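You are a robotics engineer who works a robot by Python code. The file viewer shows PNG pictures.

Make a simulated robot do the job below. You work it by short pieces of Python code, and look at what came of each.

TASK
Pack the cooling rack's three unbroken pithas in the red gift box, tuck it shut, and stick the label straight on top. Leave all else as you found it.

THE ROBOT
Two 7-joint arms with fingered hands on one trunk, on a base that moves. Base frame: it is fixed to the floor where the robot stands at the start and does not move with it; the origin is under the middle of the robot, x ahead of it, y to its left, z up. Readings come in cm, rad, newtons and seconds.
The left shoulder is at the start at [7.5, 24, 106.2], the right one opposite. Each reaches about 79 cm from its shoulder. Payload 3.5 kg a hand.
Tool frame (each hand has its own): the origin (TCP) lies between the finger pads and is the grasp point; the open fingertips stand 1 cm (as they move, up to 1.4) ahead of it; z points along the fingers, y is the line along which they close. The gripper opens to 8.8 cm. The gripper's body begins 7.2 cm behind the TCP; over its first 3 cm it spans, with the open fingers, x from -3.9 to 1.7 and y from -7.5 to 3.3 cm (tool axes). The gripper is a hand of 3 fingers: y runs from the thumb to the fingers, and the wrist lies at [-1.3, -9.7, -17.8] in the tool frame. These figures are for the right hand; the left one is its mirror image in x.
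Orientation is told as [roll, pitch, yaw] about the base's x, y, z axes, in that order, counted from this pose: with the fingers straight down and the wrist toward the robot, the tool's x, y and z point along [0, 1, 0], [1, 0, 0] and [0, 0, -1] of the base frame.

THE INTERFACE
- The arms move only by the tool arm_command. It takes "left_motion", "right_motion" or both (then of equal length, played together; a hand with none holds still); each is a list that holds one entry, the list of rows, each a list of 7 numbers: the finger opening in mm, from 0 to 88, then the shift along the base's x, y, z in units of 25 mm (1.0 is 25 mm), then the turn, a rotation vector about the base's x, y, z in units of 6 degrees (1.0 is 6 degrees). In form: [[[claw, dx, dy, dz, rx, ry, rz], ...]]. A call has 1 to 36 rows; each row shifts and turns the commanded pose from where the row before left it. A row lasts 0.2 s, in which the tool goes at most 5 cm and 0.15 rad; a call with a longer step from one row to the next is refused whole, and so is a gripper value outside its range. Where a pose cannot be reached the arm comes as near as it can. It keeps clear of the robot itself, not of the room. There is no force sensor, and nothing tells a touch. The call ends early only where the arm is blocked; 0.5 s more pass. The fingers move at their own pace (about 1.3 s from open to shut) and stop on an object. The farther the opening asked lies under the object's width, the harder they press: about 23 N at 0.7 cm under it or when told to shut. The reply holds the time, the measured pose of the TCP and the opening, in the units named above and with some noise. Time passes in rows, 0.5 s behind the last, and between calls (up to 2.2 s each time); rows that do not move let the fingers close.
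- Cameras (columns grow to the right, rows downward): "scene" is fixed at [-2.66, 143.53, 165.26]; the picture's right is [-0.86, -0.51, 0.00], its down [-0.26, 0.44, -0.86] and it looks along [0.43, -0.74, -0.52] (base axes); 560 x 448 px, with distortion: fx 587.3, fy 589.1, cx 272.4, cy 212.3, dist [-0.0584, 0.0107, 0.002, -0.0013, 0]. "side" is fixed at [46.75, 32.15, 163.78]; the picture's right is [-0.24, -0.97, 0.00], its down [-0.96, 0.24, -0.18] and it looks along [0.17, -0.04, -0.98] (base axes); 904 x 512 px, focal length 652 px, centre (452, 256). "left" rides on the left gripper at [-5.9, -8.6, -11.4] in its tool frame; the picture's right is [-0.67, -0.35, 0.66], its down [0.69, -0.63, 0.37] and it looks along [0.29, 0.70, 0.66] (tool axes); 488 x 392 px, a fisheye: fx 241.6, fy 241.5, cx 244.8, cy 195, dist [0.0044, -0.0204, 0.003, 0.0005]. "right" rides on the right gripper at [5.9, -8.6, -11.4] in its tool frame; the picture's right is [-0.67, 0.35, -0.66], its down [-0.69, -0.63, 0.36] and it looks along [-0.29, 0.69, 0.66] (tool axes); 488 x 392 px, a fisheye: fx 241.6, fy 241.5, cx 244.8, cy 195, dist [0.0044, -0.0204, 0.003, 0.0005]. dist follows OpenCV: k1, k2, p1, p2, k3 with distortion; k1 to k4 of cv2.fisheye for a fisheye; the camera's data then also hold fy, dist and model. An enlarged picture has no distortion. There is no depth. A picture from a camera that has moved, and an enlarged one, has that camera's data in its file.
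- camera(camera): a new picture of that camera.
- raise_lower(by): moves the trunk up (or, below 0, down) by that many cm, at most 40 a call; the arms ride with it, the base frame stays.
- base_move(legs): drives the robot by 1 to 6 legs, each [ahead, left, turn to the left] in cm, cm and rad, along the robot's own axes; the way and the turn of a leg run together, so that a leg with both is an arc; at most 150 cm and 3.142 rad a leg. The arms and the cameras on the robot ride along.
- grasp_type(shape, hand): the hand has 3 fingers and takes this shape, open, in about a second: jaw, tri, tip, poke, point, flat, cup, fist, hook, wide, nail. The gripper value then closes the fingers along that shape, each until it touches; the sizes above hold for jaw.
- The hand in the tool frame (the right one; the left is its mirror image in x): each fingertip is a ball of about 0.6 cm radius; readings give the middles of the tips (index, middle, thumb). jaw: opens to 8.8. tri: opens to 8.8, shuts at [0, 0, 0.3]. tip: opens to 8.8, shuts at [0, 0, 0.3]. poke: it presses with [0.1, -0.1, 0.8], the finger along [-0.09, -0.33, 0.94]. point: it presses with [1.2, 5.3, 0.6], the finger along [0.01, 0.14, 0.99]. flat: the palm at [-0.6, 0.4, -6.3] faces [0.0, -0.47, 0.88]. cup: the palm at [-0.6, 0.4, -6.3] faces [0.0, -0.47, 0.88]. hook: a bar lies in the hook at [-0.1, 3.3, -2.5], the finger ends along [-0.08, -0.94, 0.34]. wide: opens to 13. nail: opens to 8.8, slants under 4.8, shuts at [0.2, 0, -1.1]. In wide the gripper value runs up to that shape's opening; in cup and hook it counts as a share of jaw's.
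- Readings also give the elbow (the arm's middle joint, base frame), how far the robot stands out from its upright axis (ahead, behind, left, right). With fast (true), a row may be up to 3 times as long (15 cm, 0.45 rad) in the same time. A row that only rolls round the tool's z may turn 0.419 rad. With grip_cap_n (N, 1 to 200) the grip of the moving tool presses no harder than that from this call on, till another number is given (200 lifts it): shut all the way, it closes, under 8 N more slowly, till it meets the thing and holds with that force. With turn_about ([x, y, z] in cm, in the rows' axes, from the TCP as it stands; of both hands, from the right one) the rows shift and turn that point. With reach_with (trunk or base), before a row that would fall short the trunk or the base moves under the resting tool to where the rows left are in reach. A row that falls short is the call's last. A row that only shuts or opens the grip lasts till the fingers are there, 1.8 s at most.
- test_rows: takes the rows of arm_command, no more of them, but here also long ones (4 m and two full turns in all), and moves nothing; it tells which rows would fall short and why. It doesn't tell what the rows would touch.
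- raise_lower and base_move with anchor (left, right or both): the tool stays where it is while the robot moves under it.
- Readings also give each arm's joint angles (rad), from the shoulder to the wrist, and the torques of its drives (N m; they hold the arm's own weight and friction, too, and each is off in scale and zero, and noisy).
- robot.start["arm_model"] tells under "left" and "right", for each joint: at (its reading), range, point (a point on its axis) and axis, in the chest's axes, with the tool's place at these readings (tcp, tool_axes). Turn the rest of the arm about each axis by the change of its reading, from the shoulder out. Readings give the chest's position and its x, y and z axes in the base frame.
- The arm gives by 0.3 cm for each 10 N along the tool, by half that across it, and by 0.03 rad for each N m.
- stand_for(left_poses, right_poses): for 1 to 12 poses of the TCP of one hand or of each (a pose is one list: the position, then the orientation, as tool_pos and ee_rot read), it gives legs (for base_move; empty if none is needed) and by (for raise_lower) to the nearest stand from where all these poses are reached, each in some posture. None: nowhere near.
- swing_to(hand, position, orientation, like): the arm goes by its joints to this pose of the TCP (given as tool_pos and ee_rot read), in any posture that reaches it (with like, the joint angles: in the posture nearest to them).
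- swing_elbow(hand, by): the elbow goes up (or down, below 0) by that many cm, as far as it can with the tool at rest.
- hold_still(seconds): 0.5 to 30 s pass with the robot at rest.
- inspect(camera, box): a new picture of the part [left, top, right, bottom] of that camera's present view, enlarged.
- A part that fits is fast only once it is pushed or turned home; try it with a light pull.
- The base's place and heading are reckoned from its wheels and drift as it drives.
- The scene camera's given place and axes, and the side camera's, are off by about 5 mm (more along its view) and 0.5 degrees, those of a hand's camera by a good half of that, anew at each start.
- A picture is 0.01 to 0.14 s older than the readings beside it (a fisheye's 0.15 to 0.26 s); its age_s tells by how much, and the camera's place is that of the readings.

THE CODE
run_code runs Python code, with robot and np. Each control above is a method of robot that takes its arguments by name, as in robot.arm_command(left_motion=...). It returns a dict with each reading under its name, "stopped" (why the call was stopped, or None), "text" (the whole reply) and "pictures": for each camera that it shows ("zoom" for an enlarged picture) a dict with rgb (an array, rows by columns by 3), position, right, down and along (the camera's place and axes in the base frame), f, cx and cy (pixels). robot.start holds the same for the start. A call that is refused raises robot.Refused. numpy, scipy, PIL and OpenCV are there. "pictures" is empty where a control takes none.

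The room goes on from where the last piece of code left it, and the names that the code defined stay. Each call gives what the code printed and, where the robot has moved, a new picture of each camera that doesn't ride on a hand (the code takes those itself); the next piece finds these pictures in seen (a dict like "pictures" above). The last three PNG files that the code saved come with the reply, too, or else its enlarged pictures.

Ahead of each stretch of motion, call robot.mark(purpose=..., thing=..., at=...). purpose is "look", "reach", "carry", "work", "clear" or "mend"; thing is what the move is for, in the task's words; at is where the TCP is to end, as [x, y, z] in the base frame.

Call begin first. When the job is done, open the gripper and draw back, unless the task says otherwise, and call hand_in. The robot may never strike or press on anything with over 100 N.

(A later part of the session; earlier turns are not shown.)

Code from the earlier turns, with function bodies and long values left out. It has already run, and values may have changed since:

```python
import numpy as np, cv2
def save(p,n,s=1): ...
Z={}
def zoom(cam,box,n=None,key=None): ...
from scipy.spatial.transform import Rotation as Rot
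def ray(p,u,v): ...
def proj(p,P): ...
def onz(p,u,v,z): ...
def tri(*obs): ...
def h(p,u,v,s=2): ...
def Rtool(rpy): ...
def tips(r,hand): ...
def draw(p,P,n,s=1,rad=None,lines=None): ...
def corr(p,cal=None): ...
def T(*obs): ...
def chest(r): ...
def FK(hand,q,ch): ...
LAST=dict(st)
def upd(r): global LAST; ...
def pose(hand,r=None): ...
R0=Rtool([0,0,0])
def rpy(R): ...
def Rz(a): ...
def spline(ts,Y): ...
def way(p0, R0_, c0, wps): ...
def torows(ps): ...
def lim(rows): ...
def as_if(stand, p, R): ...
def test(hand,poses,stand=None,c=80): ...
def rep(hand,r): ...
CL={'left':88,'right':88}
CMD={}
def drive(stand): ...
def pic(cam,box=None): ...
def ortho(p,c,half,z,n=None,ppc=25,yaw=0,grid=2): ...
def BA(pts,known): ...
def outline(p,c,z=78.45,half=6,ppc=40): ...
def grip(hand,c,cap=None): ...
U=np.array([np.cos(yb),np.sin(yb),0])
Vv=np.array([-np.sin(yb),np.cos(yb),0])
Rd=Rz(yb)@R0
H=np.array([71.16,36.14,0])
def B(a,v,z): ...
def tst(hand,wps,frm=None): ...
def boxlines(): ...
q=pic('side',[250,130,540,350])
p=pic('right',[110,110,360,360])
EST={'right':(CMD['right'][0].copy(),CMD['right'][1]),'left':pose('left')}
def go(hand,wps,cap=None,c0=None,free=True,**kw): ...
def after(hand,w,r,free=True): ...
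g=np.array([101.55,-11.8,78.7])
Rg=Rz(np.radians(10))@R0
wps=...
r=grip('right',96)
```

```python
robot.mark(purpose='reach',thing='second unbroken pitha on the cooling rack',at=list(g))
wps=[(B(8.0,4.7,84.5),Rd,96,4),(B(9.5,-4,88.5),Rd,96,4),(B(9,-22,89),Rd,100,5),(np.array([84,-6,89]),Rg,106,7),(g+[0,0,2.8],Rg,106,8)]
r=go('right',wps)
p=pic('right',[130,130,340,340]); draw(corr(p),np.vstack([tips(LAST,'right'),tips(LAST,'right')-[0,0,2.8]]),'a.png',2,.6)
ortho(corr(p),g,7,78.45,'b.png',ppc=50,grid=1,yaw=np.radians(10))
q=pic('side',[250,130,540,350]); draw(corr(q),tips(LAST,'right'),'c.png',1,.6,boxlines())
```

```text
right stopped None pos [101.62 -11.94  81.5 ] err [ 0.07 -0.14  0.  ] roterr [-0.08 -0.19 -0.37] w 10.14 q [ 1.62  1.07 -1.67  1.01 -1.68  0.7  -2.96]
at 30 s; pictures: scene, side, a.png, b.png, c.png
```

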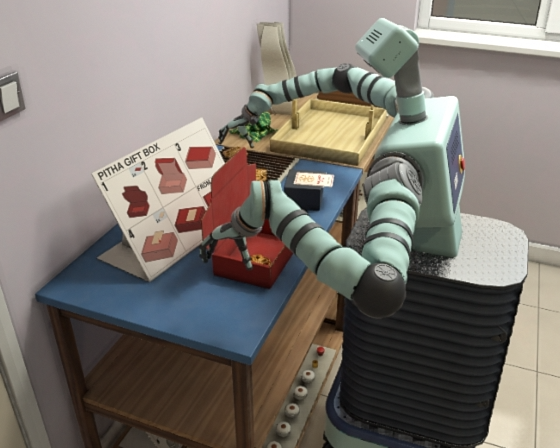

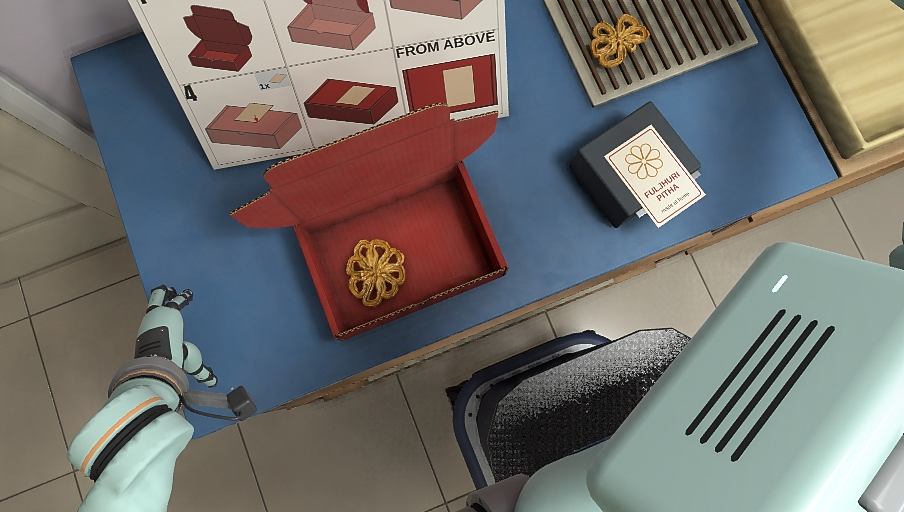

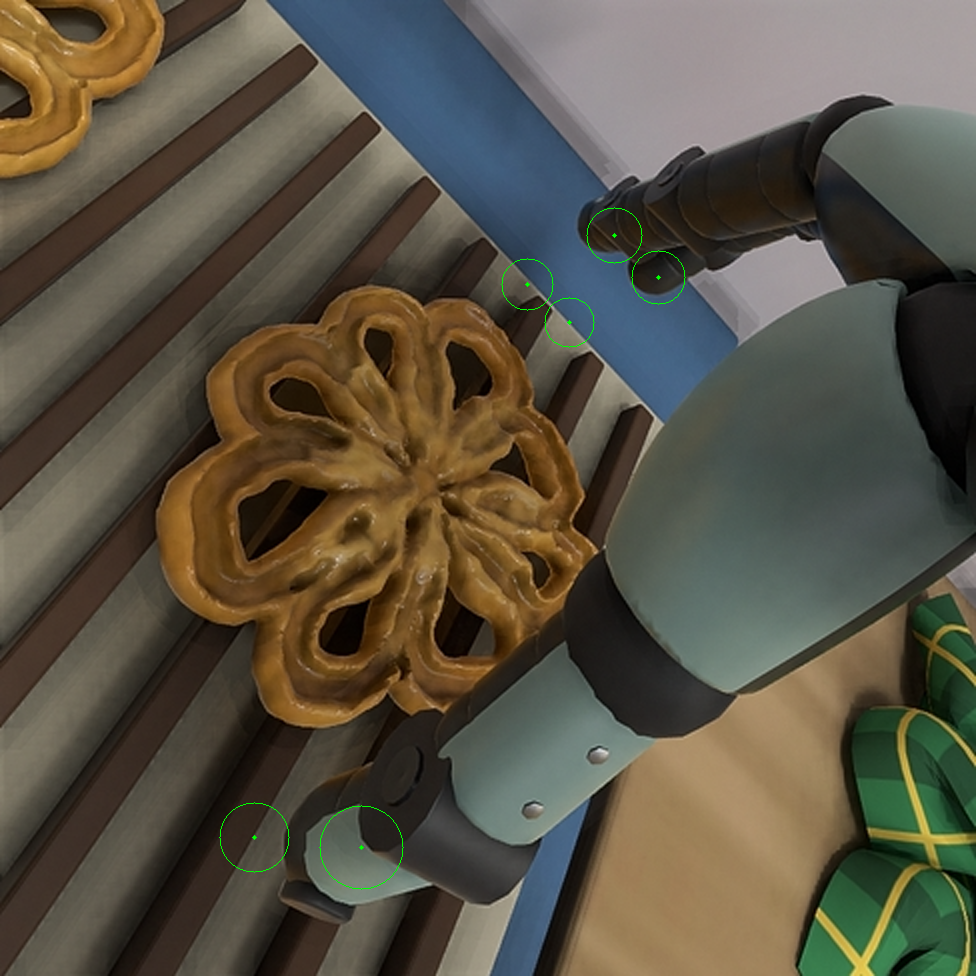

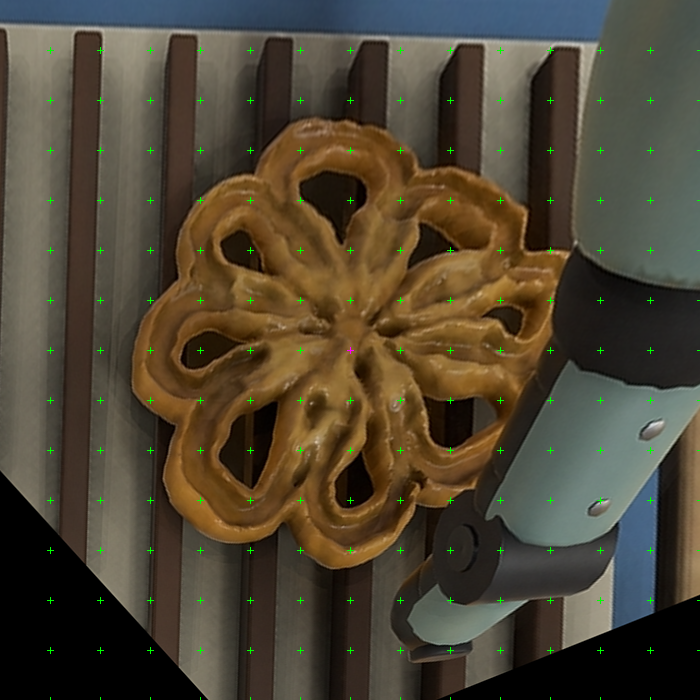

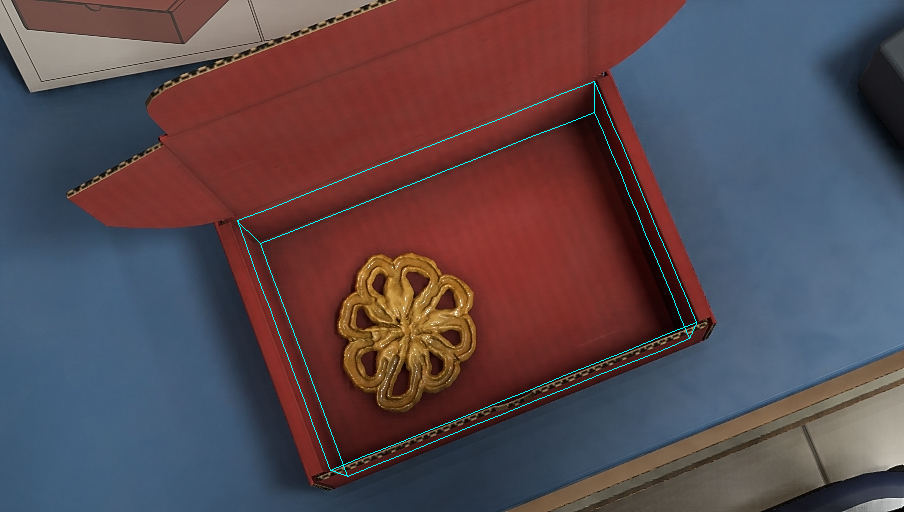

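```python
Rg=Rz(np.radians(-8))@R0; g=np.array([101.62,-11.72,78.72])
wps=[(g+[0,0,1.2],Rz(np.radians(-4))@R0,104,4),(g,Rg,102,3)]; tst('right',wps,EST['right'])
r=go('right',wps); r=grip('right',0,4)
p=pic('right',[130,130,340,340]); draw(corr(p),tips(LAST,'right'),'a.png',2,.6)
```

```text
(7, np.float64(0.52), np.float64(0.081)) every row is in reach
right stopped None pos [101.58 -11.77  78.79] err [-0.04 -0.05  0.07] roterr [-0.23  0.03  0.21] w 9.9 q [ 1.65  0.99 -1.8   1.01 -1.97  0.76 -2.4 ]
grip None 7.82 [[0.5, 4.42, 0.38], [-0.89, 4.49, 0.28], [0.01, -5.05, 0.17]] [101.59, -11.79, 78.8]
at 32 s; pictures: scene, side, a.png
```

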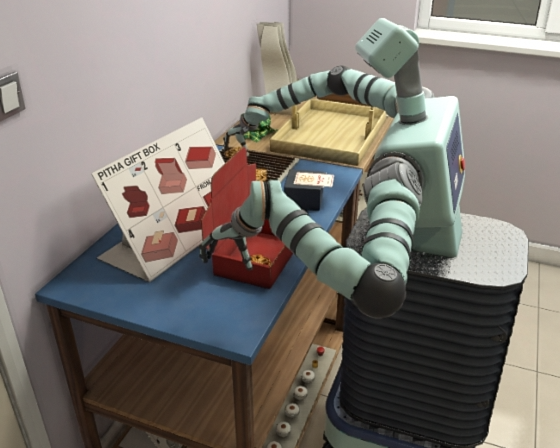

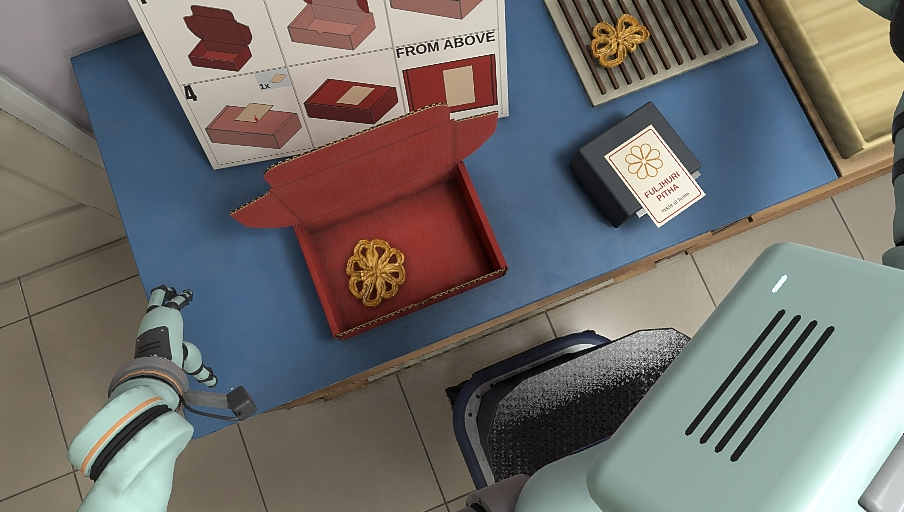

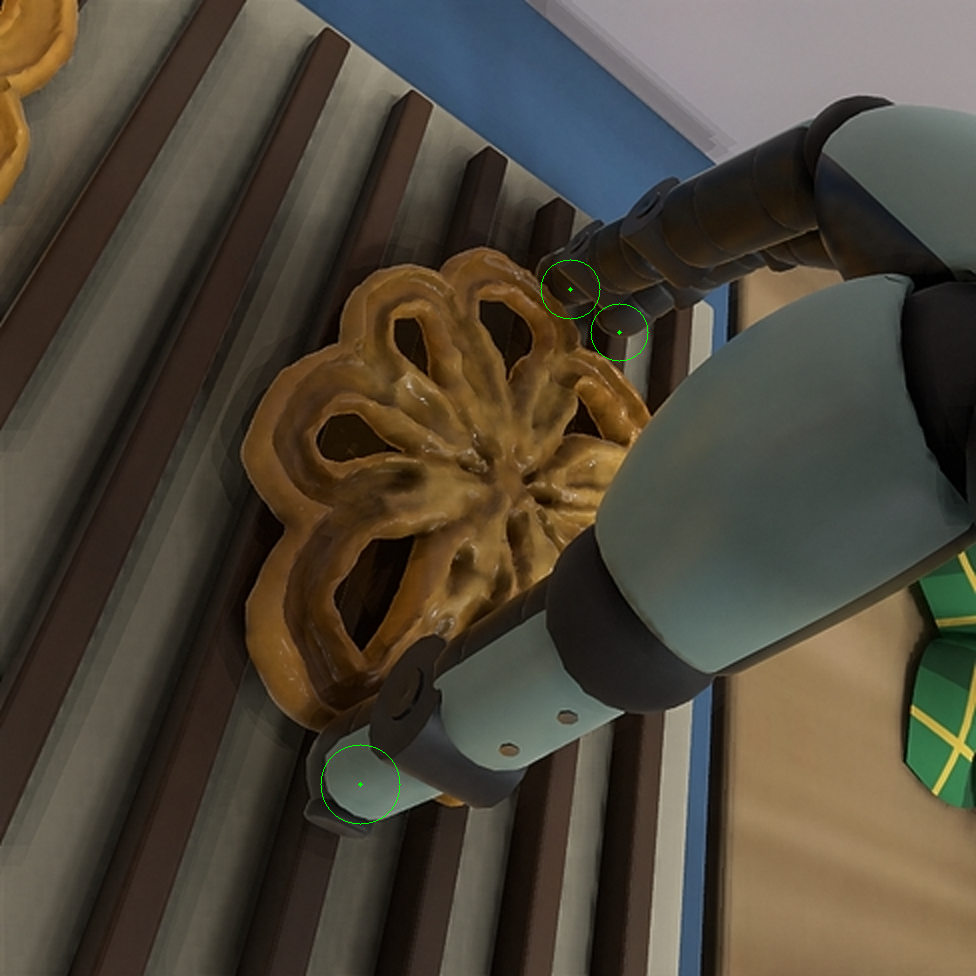

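```python
def inB(P): P=np.atleast_2d(P); return np.c_[(H-P)@U,(P-H)@Vv,P[:,2]].squeeze()
print('first',inB(onz(corr(q),406,327,77.7)))
robot.mark(purpose='carry',thing='second pitha into the red gift box',at=list(B(7.9,-4.6,77.7)))
r=go('right',[(g+[0,0,2.5],Rg,0,5)]); print(r['right_fingertips'])
p=pic('right',[130,130,340,340]); draw(corr(p),tips(LAST,'right'),'a.png',2,.6)
```

```text
first [ 8.25  4.36 77.7 ]
right stopped None pos [101.62 -11.75  81.19] err [ 0.   -0.03 -0.03] roterr [ 0.02  0.11 -0.25] w 7.41 q [ 1.7   1.02 -1.79  1.04 -1.95  0.81 -2.43]
[[0.5, 4.42, 0.38], [-0.92, 2.28, 0.33], [0.05, -5.12, 0.1]]
at 34 s; pictures: scene, side, a.png
```

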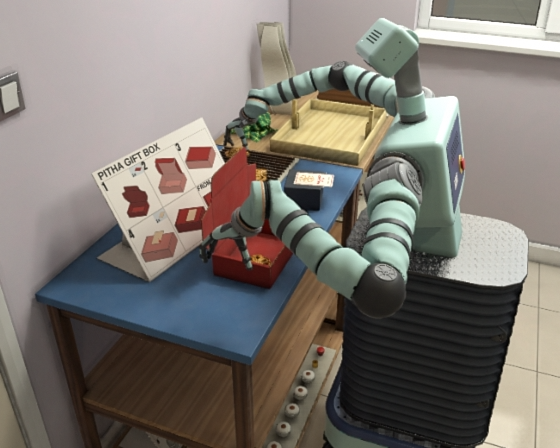

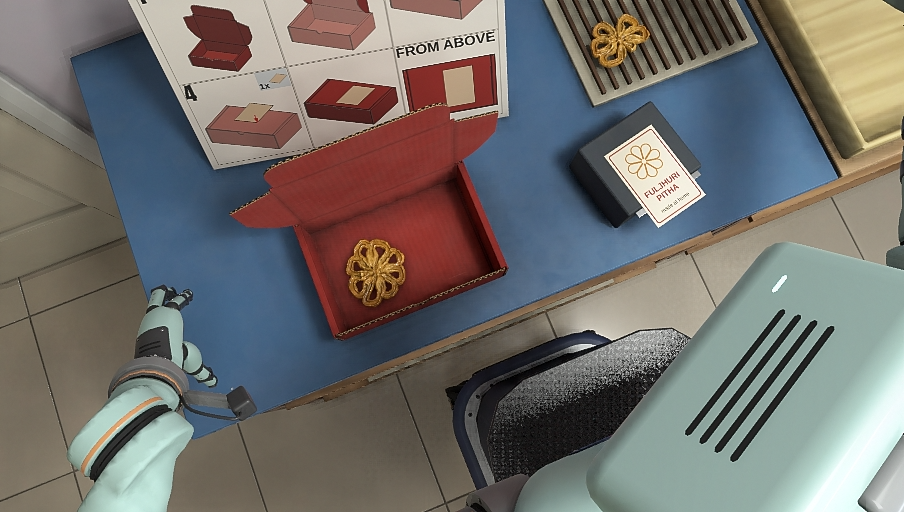

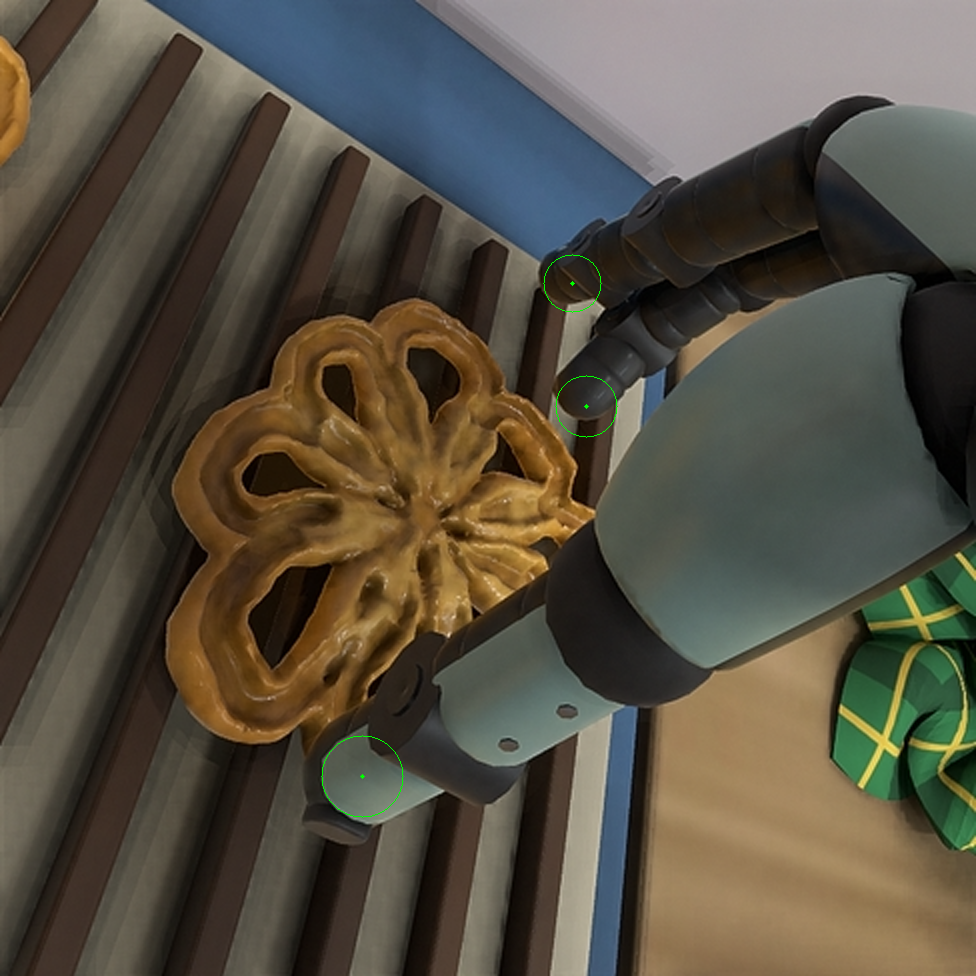

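```python
robot.mark(purpose='mend',thing='second pitha, grip anew on the cooling rack',at=[101.5,-11.75,78.62])
r=grip('right',104)
p=pic('right',[130,130,340,340]); ortho(corr(p),g,7,78.45,'b.png',ppc=50,grid=1,yaw=np.radians(-8))
draw(corr(p),np.vstack([tips(LAST,'right'),tips(LAST,'right')-[0,0,2.6]]),'a.png',2,.6)
```

```text
grip None 10.07 [[0.43, 5.62, -0.09], [-0.93, 5.85, -0.19], [0.0, -5.74, -0.3]] [101.61, -11.75, 81.17]
at 36 s; pictures: scene, side, b.png, a.png
```

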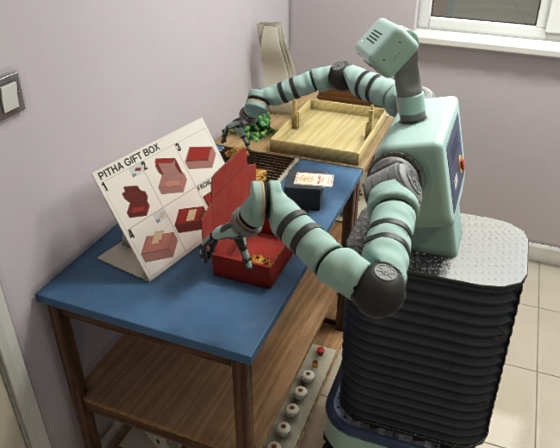

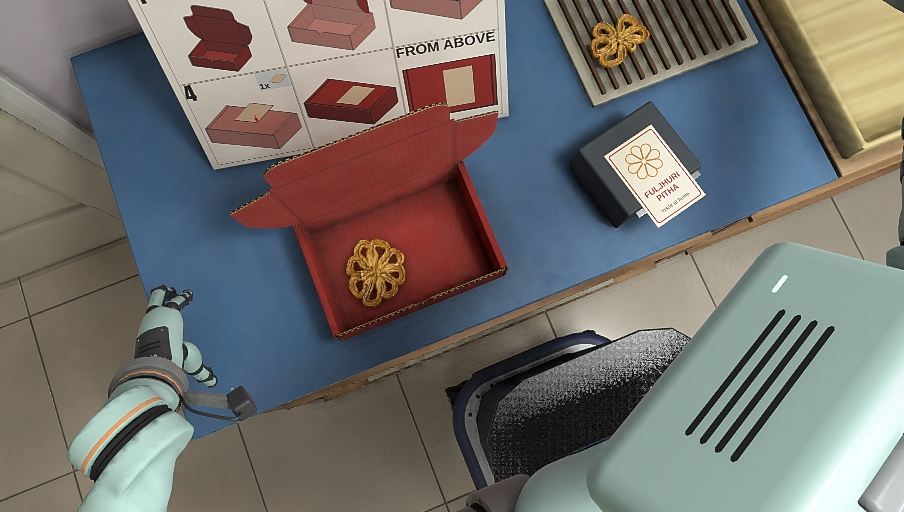

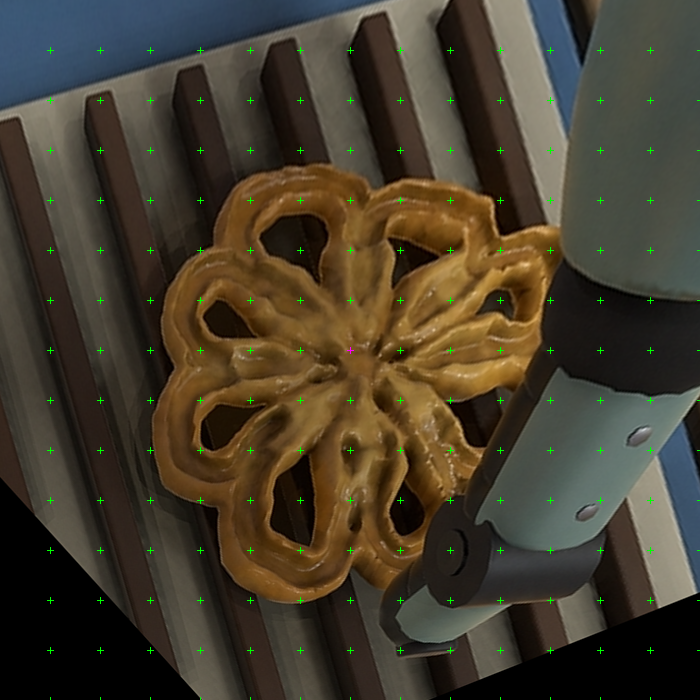

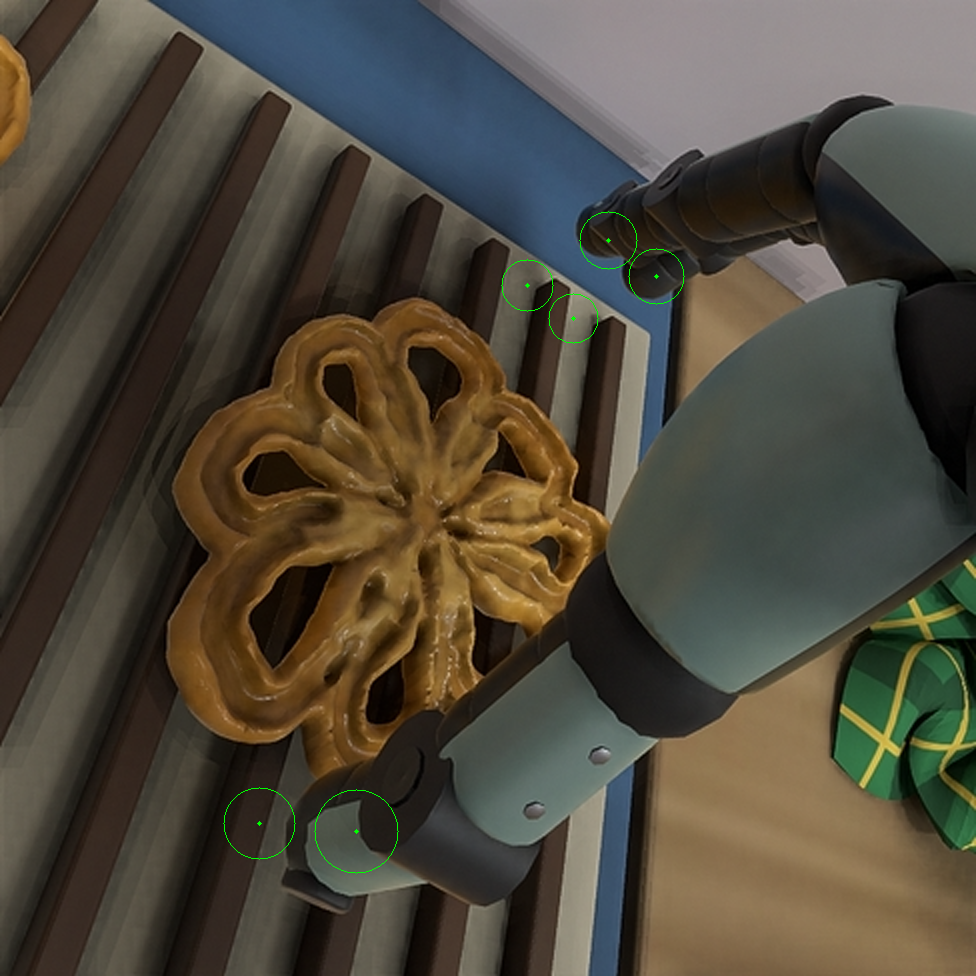

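```python
d=Rg[:,1]; g=np.array([101.62,-11.72,78.6])-0.58*d
r=go('right',[(g+[0,0,1.3],Rg,104,3),(g,Rg,102,3)])
def shut(hand,cap,n=7):
    r=upd(robot.arm_command(**{hand+'_motion':[[[0,0,0,0,0,0,0]]*n]},grip_cap_n=cap)); CL[hand]=0
    print('shut',r['t'],r['stopped'],r[hand+'_width'],r[hand+'_fingertips'],r[hand+'_tool_pos']); return r
r=shut('right',4); print(r['text'])
p=pic('right',[130,130,340,340]); draw(corr(p),tips(LAST,'right'),'a.png',2,.6)
```

```text
right stopped None pos [100.93 -11.7   78.7 ] err [-0.12 -0.06  0.1 ] roterr [ 0.03  0.23 -0.25] w 9.98 q [ 1.66  1.01 -1.8   1.06 -2.    0.76 -2.35]
shut 39.6 None 7.81 [[0.5, 4.16, 0.39], [-0.89, 3.6, 0.32], [-0.08, -4.94, 0.14]] [101.04, -11.64, 78.82]
t: 39.6
left_tool_pos: [57.35, 58.87, 91.62]
left_ee_rot: [-0.001, 0.003, 0.145]
left_width: 8.77
left_shape: jaw
left_fingertips: [[-0.52, 4.98, 0.23], [0.98, 4.99, 0.34], [0.07, -5.02, 0.02]]
left_joint angles: [-0.41, 1.374, 0.812, 2.351, 1.695, -1.447, 0.991]
left_joint torques: [1.51, 7.08, 4.86, 0.3, -0.12, 0.18, 0.07]
left_elbow: [20.48, 67.09, 103.47]
right_tool_pos: [101.04, -11.64, 78.82]
right_ee_rot: [0.0, 0.004, -0.144]
right_width: 7.81
right_shape: wide
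right_fingertips: [[0.5, 4.16, 0.39], [-0.89, 3.6, 0.32], [-0.08, -4.94, 0.14]]
right_joint angles: [1.656, 1.007, -1.801, 1.056, -1.995, 0.768, -2.358]
right_joint torques: [12.79, 4.57, 3.33, -2.35, -0.22, -0.17, -0.12]
right_elbow: [66.55, -20.5, 108.09]
right joints allow a turn about the tool's z of: [1.047, -0.349]
trunk travel left (down, up): [-15.0, 30.4]
robot x, y, heading: [24.82, 13.23, 0.147]
stands out: [77.5, 26.1, 60.5, 46.9]
chest position: [29.3, 14.0, 106.97]
chest axes: [[0.9602, 0.1413, -0.241], [-0.1457, 0.9893, -0.0006], [0.2384, 0.0357, 0.9705]]
at 40 s; pictures: scene, side, a.png
```

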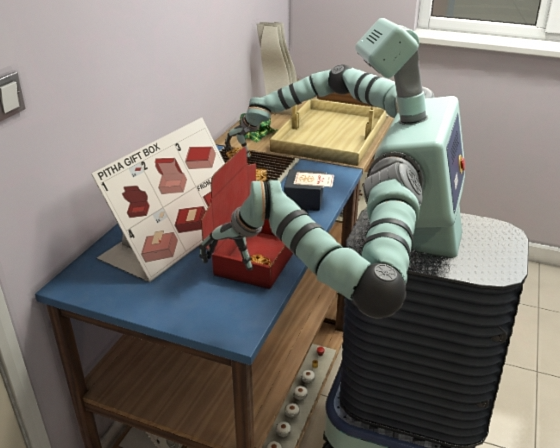

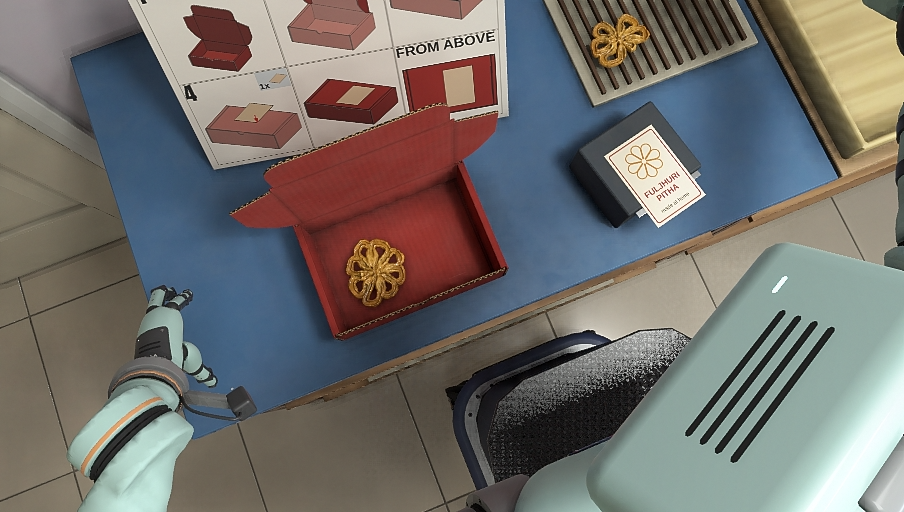

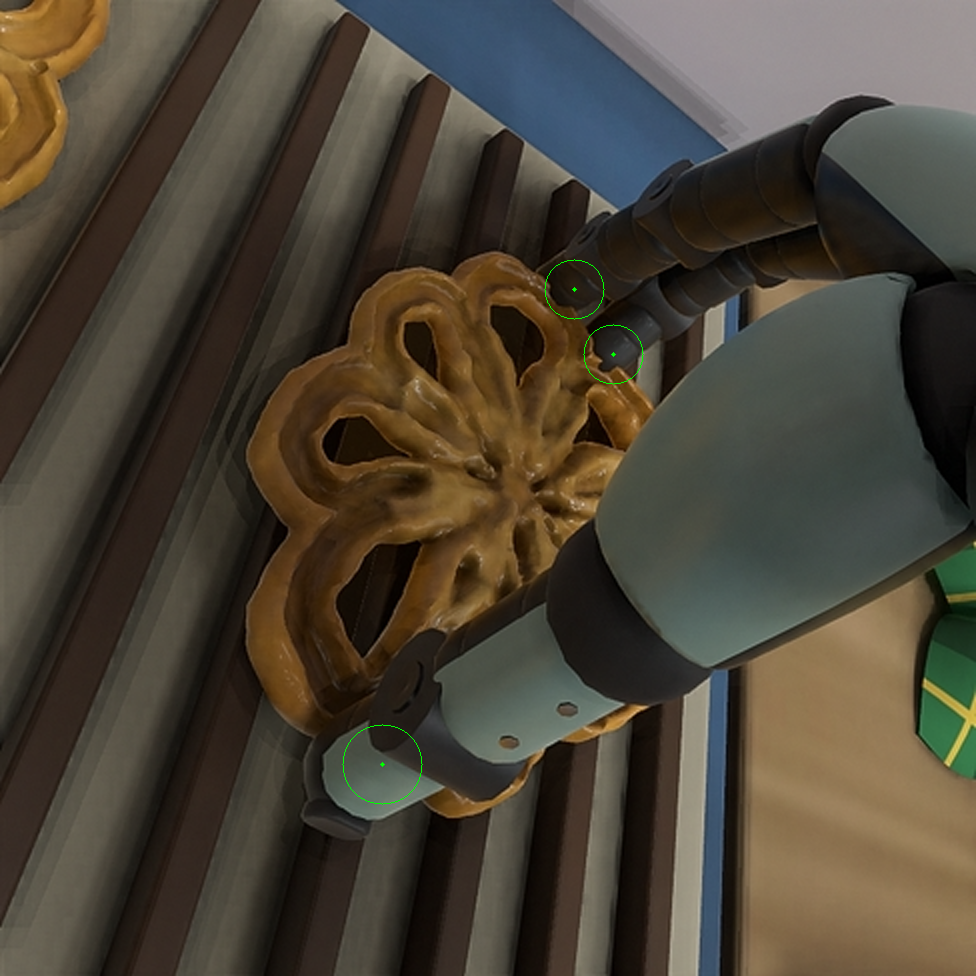

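```python
robot.mark(purpose='carry',thing='second pitha into the red gift box',at=list(B(7.9,-4.6,77.7)))
r=go('right',[(g+[0,0,.7],Rg,0,3),(g+[0,0,2.5],Rg,0,4)]); print(r['right_fingertips'])
p=pic('right',[130,130,340,340]); draw(corr(p),tips(LAST,'right'),'a.png',2,.6)
q=pic('scene',[210,120,290,180]); draw(corr(q),tips(LAST,'right'),'c.png',1.6,.6)
```

```text
right stopped None pos [101.05 -11.62  81.22] err [0.   0.02 0.12] roterr [ 0.06 -0.01 -0.02] w 5.76 q [ 1.7   1.04 -1.8   1.09 -1.98  0.8  -2.39]
[[0.54, 3.33, 0.39], [-0.88, 2.29, 0.32], [0.04, -4.0, 0.34]]
at 43 s; pictures: scene, side, a.png, c.png
```

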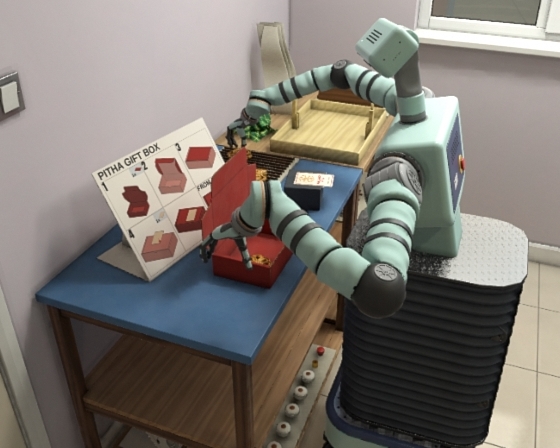

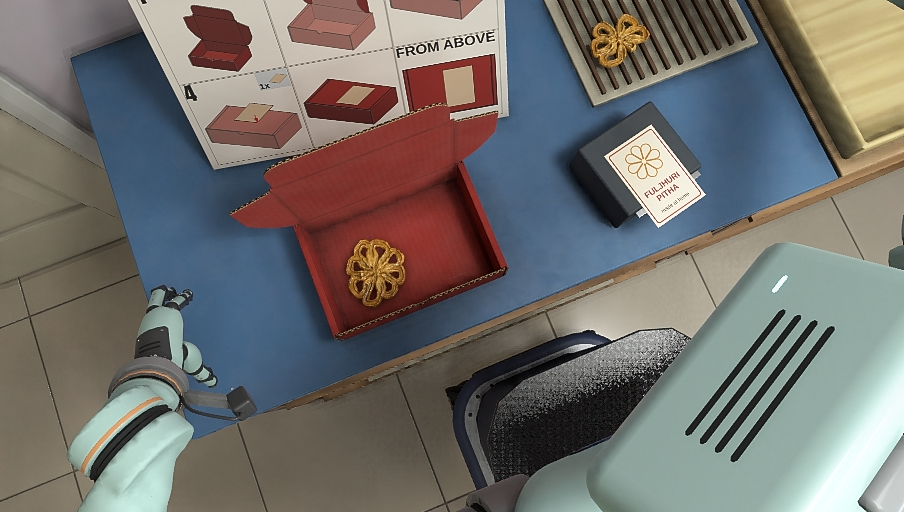

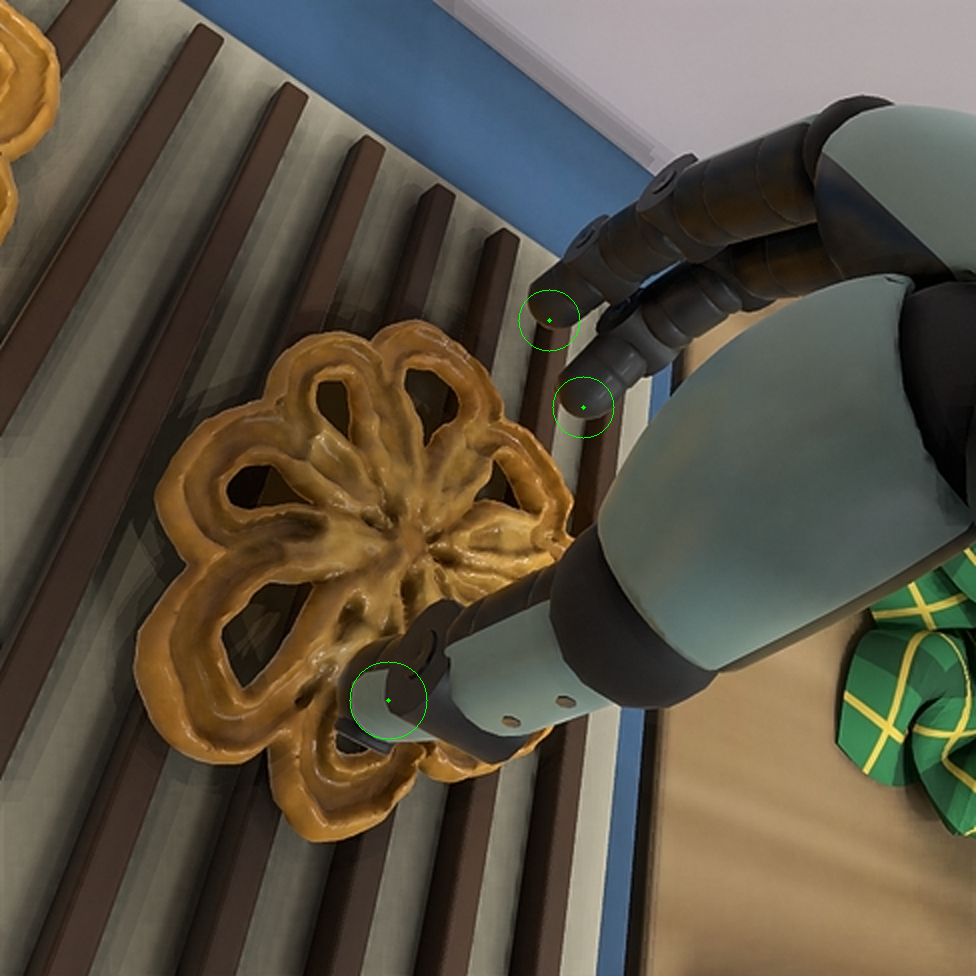

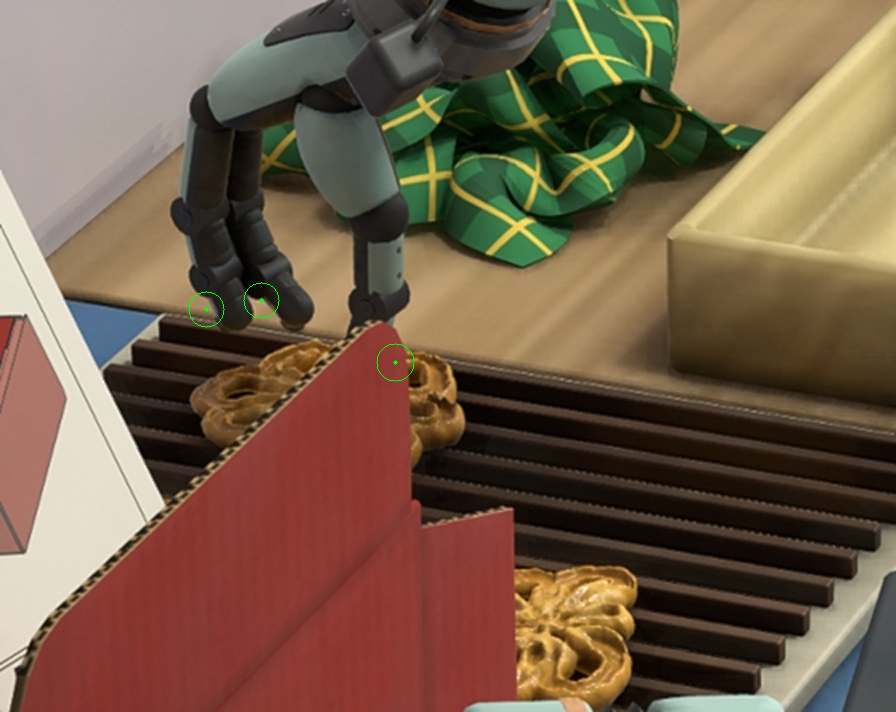

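```python
robot.mark(purpose='mend',thing='second pitha, grip anew lower between the bars',at=[100.6,-11.7,78.45])
r=grip('right',104)
p=pic('right',[90,100,340,350]); Z['right_v3']=p
yr=np.radians(7.9)
c3=np.array([100.6,-11.7,0])
ortho(corr(p),c3,8,77.8,'a.png',ppc=55,grid=1,yaw=yr)
ortho(corr(p),c3,8,78.35,'b.png',ppc=55,grid=1,yaw=yr)
ortho(corr(Z['right_v2']),[87.9,-13.6],8,77.8,'c.png',ppc=55,grid=1,yaw=yr)
```

```text
grip None 9.88 [[0.52, 5.57, -0.09], [-0.89, 5.81, -0.11], [0.1, -5.94, -0.36]] [101.05, -11.62, 81.2]
at 48 s; pictures: scene, side, a.png, b.png, c.png
```

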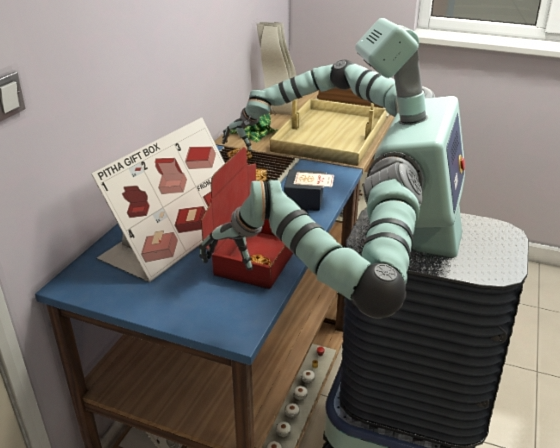

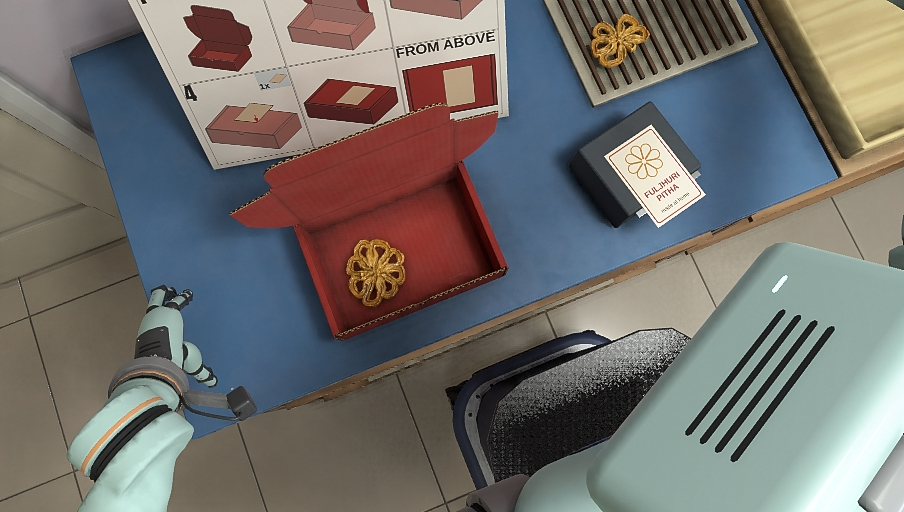

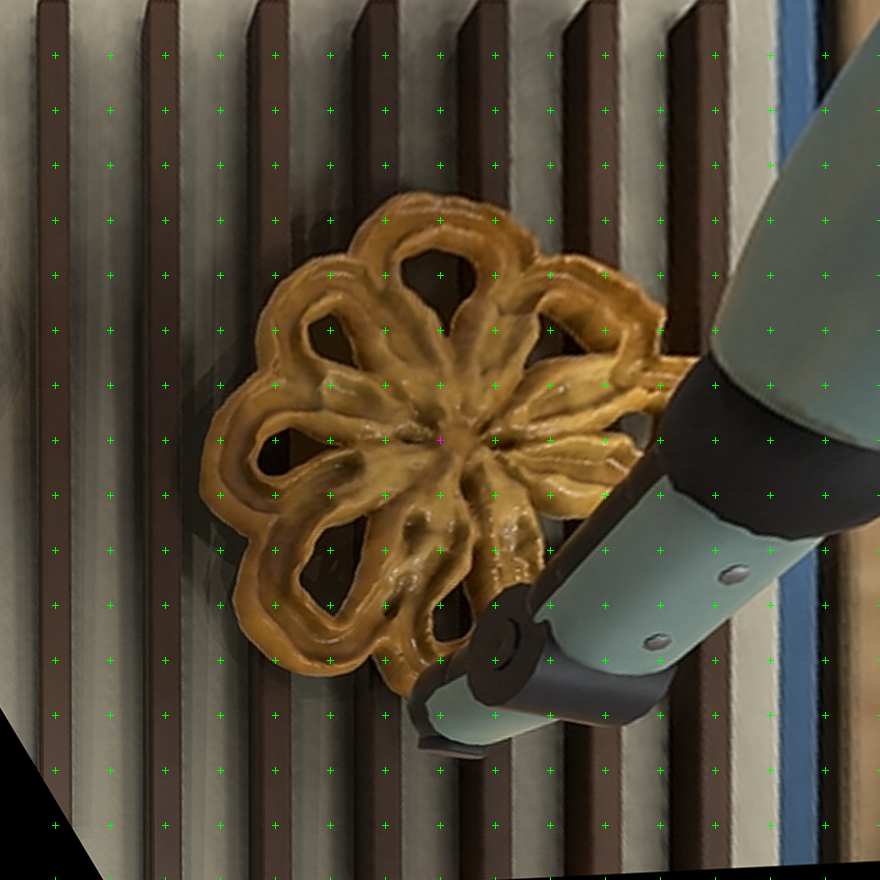

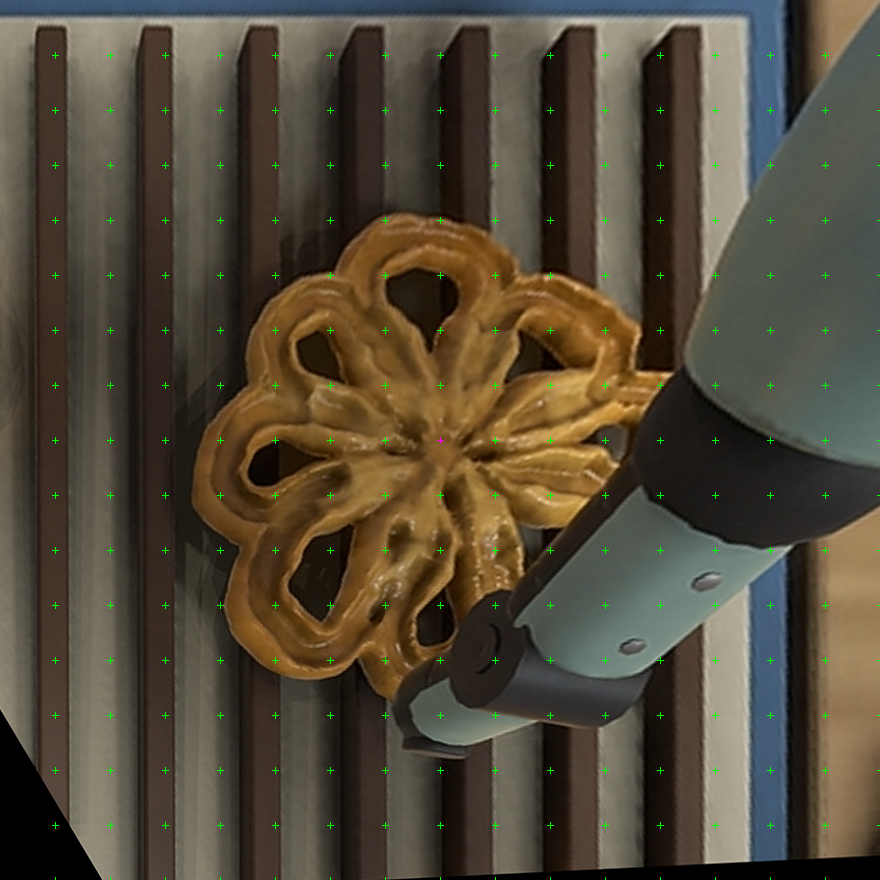

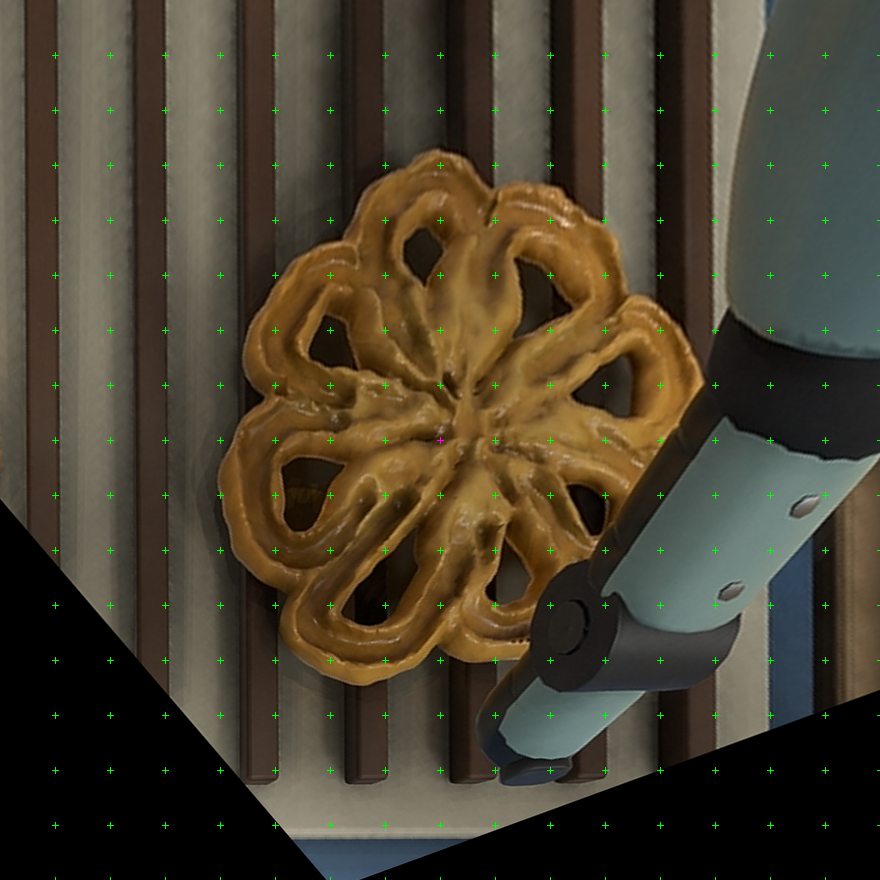

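```python
Ur=Rz(yr)[:,0]; Vr=Rz(yr)[:,1]
def Rgr(yaw_deg,pitch_deg):
    Q=Rz(np.radians(yaw_deg)); return Rot.from_rotvec(-Q[:,1]*np.radians(pitch_deg)).as_matrix()@Q@R0
Rg=Rgr(7.9-17,2); g=c3-0.25*Ur+0.48*Vr+[0,0,78.48]
tp=g+np.array([[.5,4.55,.33],[-.89,4.3,.33],[0,-4.55,.23]])@Rg.T; print(np.c_[(tp-c3)@Ur,(tp-c3)@Vr,tp[:,2]])
r=go('right',[(g+[0,0,1.4],Rg,102,3),(g,Rg,100,3)])
tp=tips(LAST,'right'); print(np.c_[(tp-c3)@Ur,(tp-c3)@Vr,tp[:,2]], LAST['chest axes'][0])
r=shut('right',5); tp=tips(LAST,'right'); print(np.c_[(tp-c3)@Ur,(tp-c3)@Vr,tp[:,2]], LAST['chest axes'][0])
p=pic('right',[130,130,340,340]); draw(corr(p),tips(LAST,'right'),'a.png',2,.6)
q=pic('scene',[210,120,290,180]); draw(corr(q),tips(LAST,'right'),'c.png',1.6,.6)
```

```text
[[ 4.26 -0.37 78.31]
 [ 3.61 -1.63 78.3 ]
 [-4.59  1.81 78.09]]
right stopped None pos [100.29 -11.3   78.49] err [ 0.   -0.04  0.01] roterr [-0.2  0.2  0.1] w 9.6 q [ 1.71  1.04 -1.89  1.18 -2.11  0.74 -2.16]
[[ 4.85 -0.59 78.52]
 [ 4.79 -2.08 78.7 ]
 [-5.62  2.07 78.51]] [0.9586, 0.1411, -0.2475]
shut 51.6 None 8.12 [[0.5, 4.72, 0.3], [-1.02, 3.87, 0.27], [0.01, -5.09, 0.15]] [100.32, -11.34, 78.53]
[[ 4.44 -0.51 78.38]
 [ 3.18 -1.72 78.39]
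 [-5.09  1.89 78.21]] [0.9586, 0.1411, -0.2475]
at 52 s; pictures: scene, side, a.png, c.png
```

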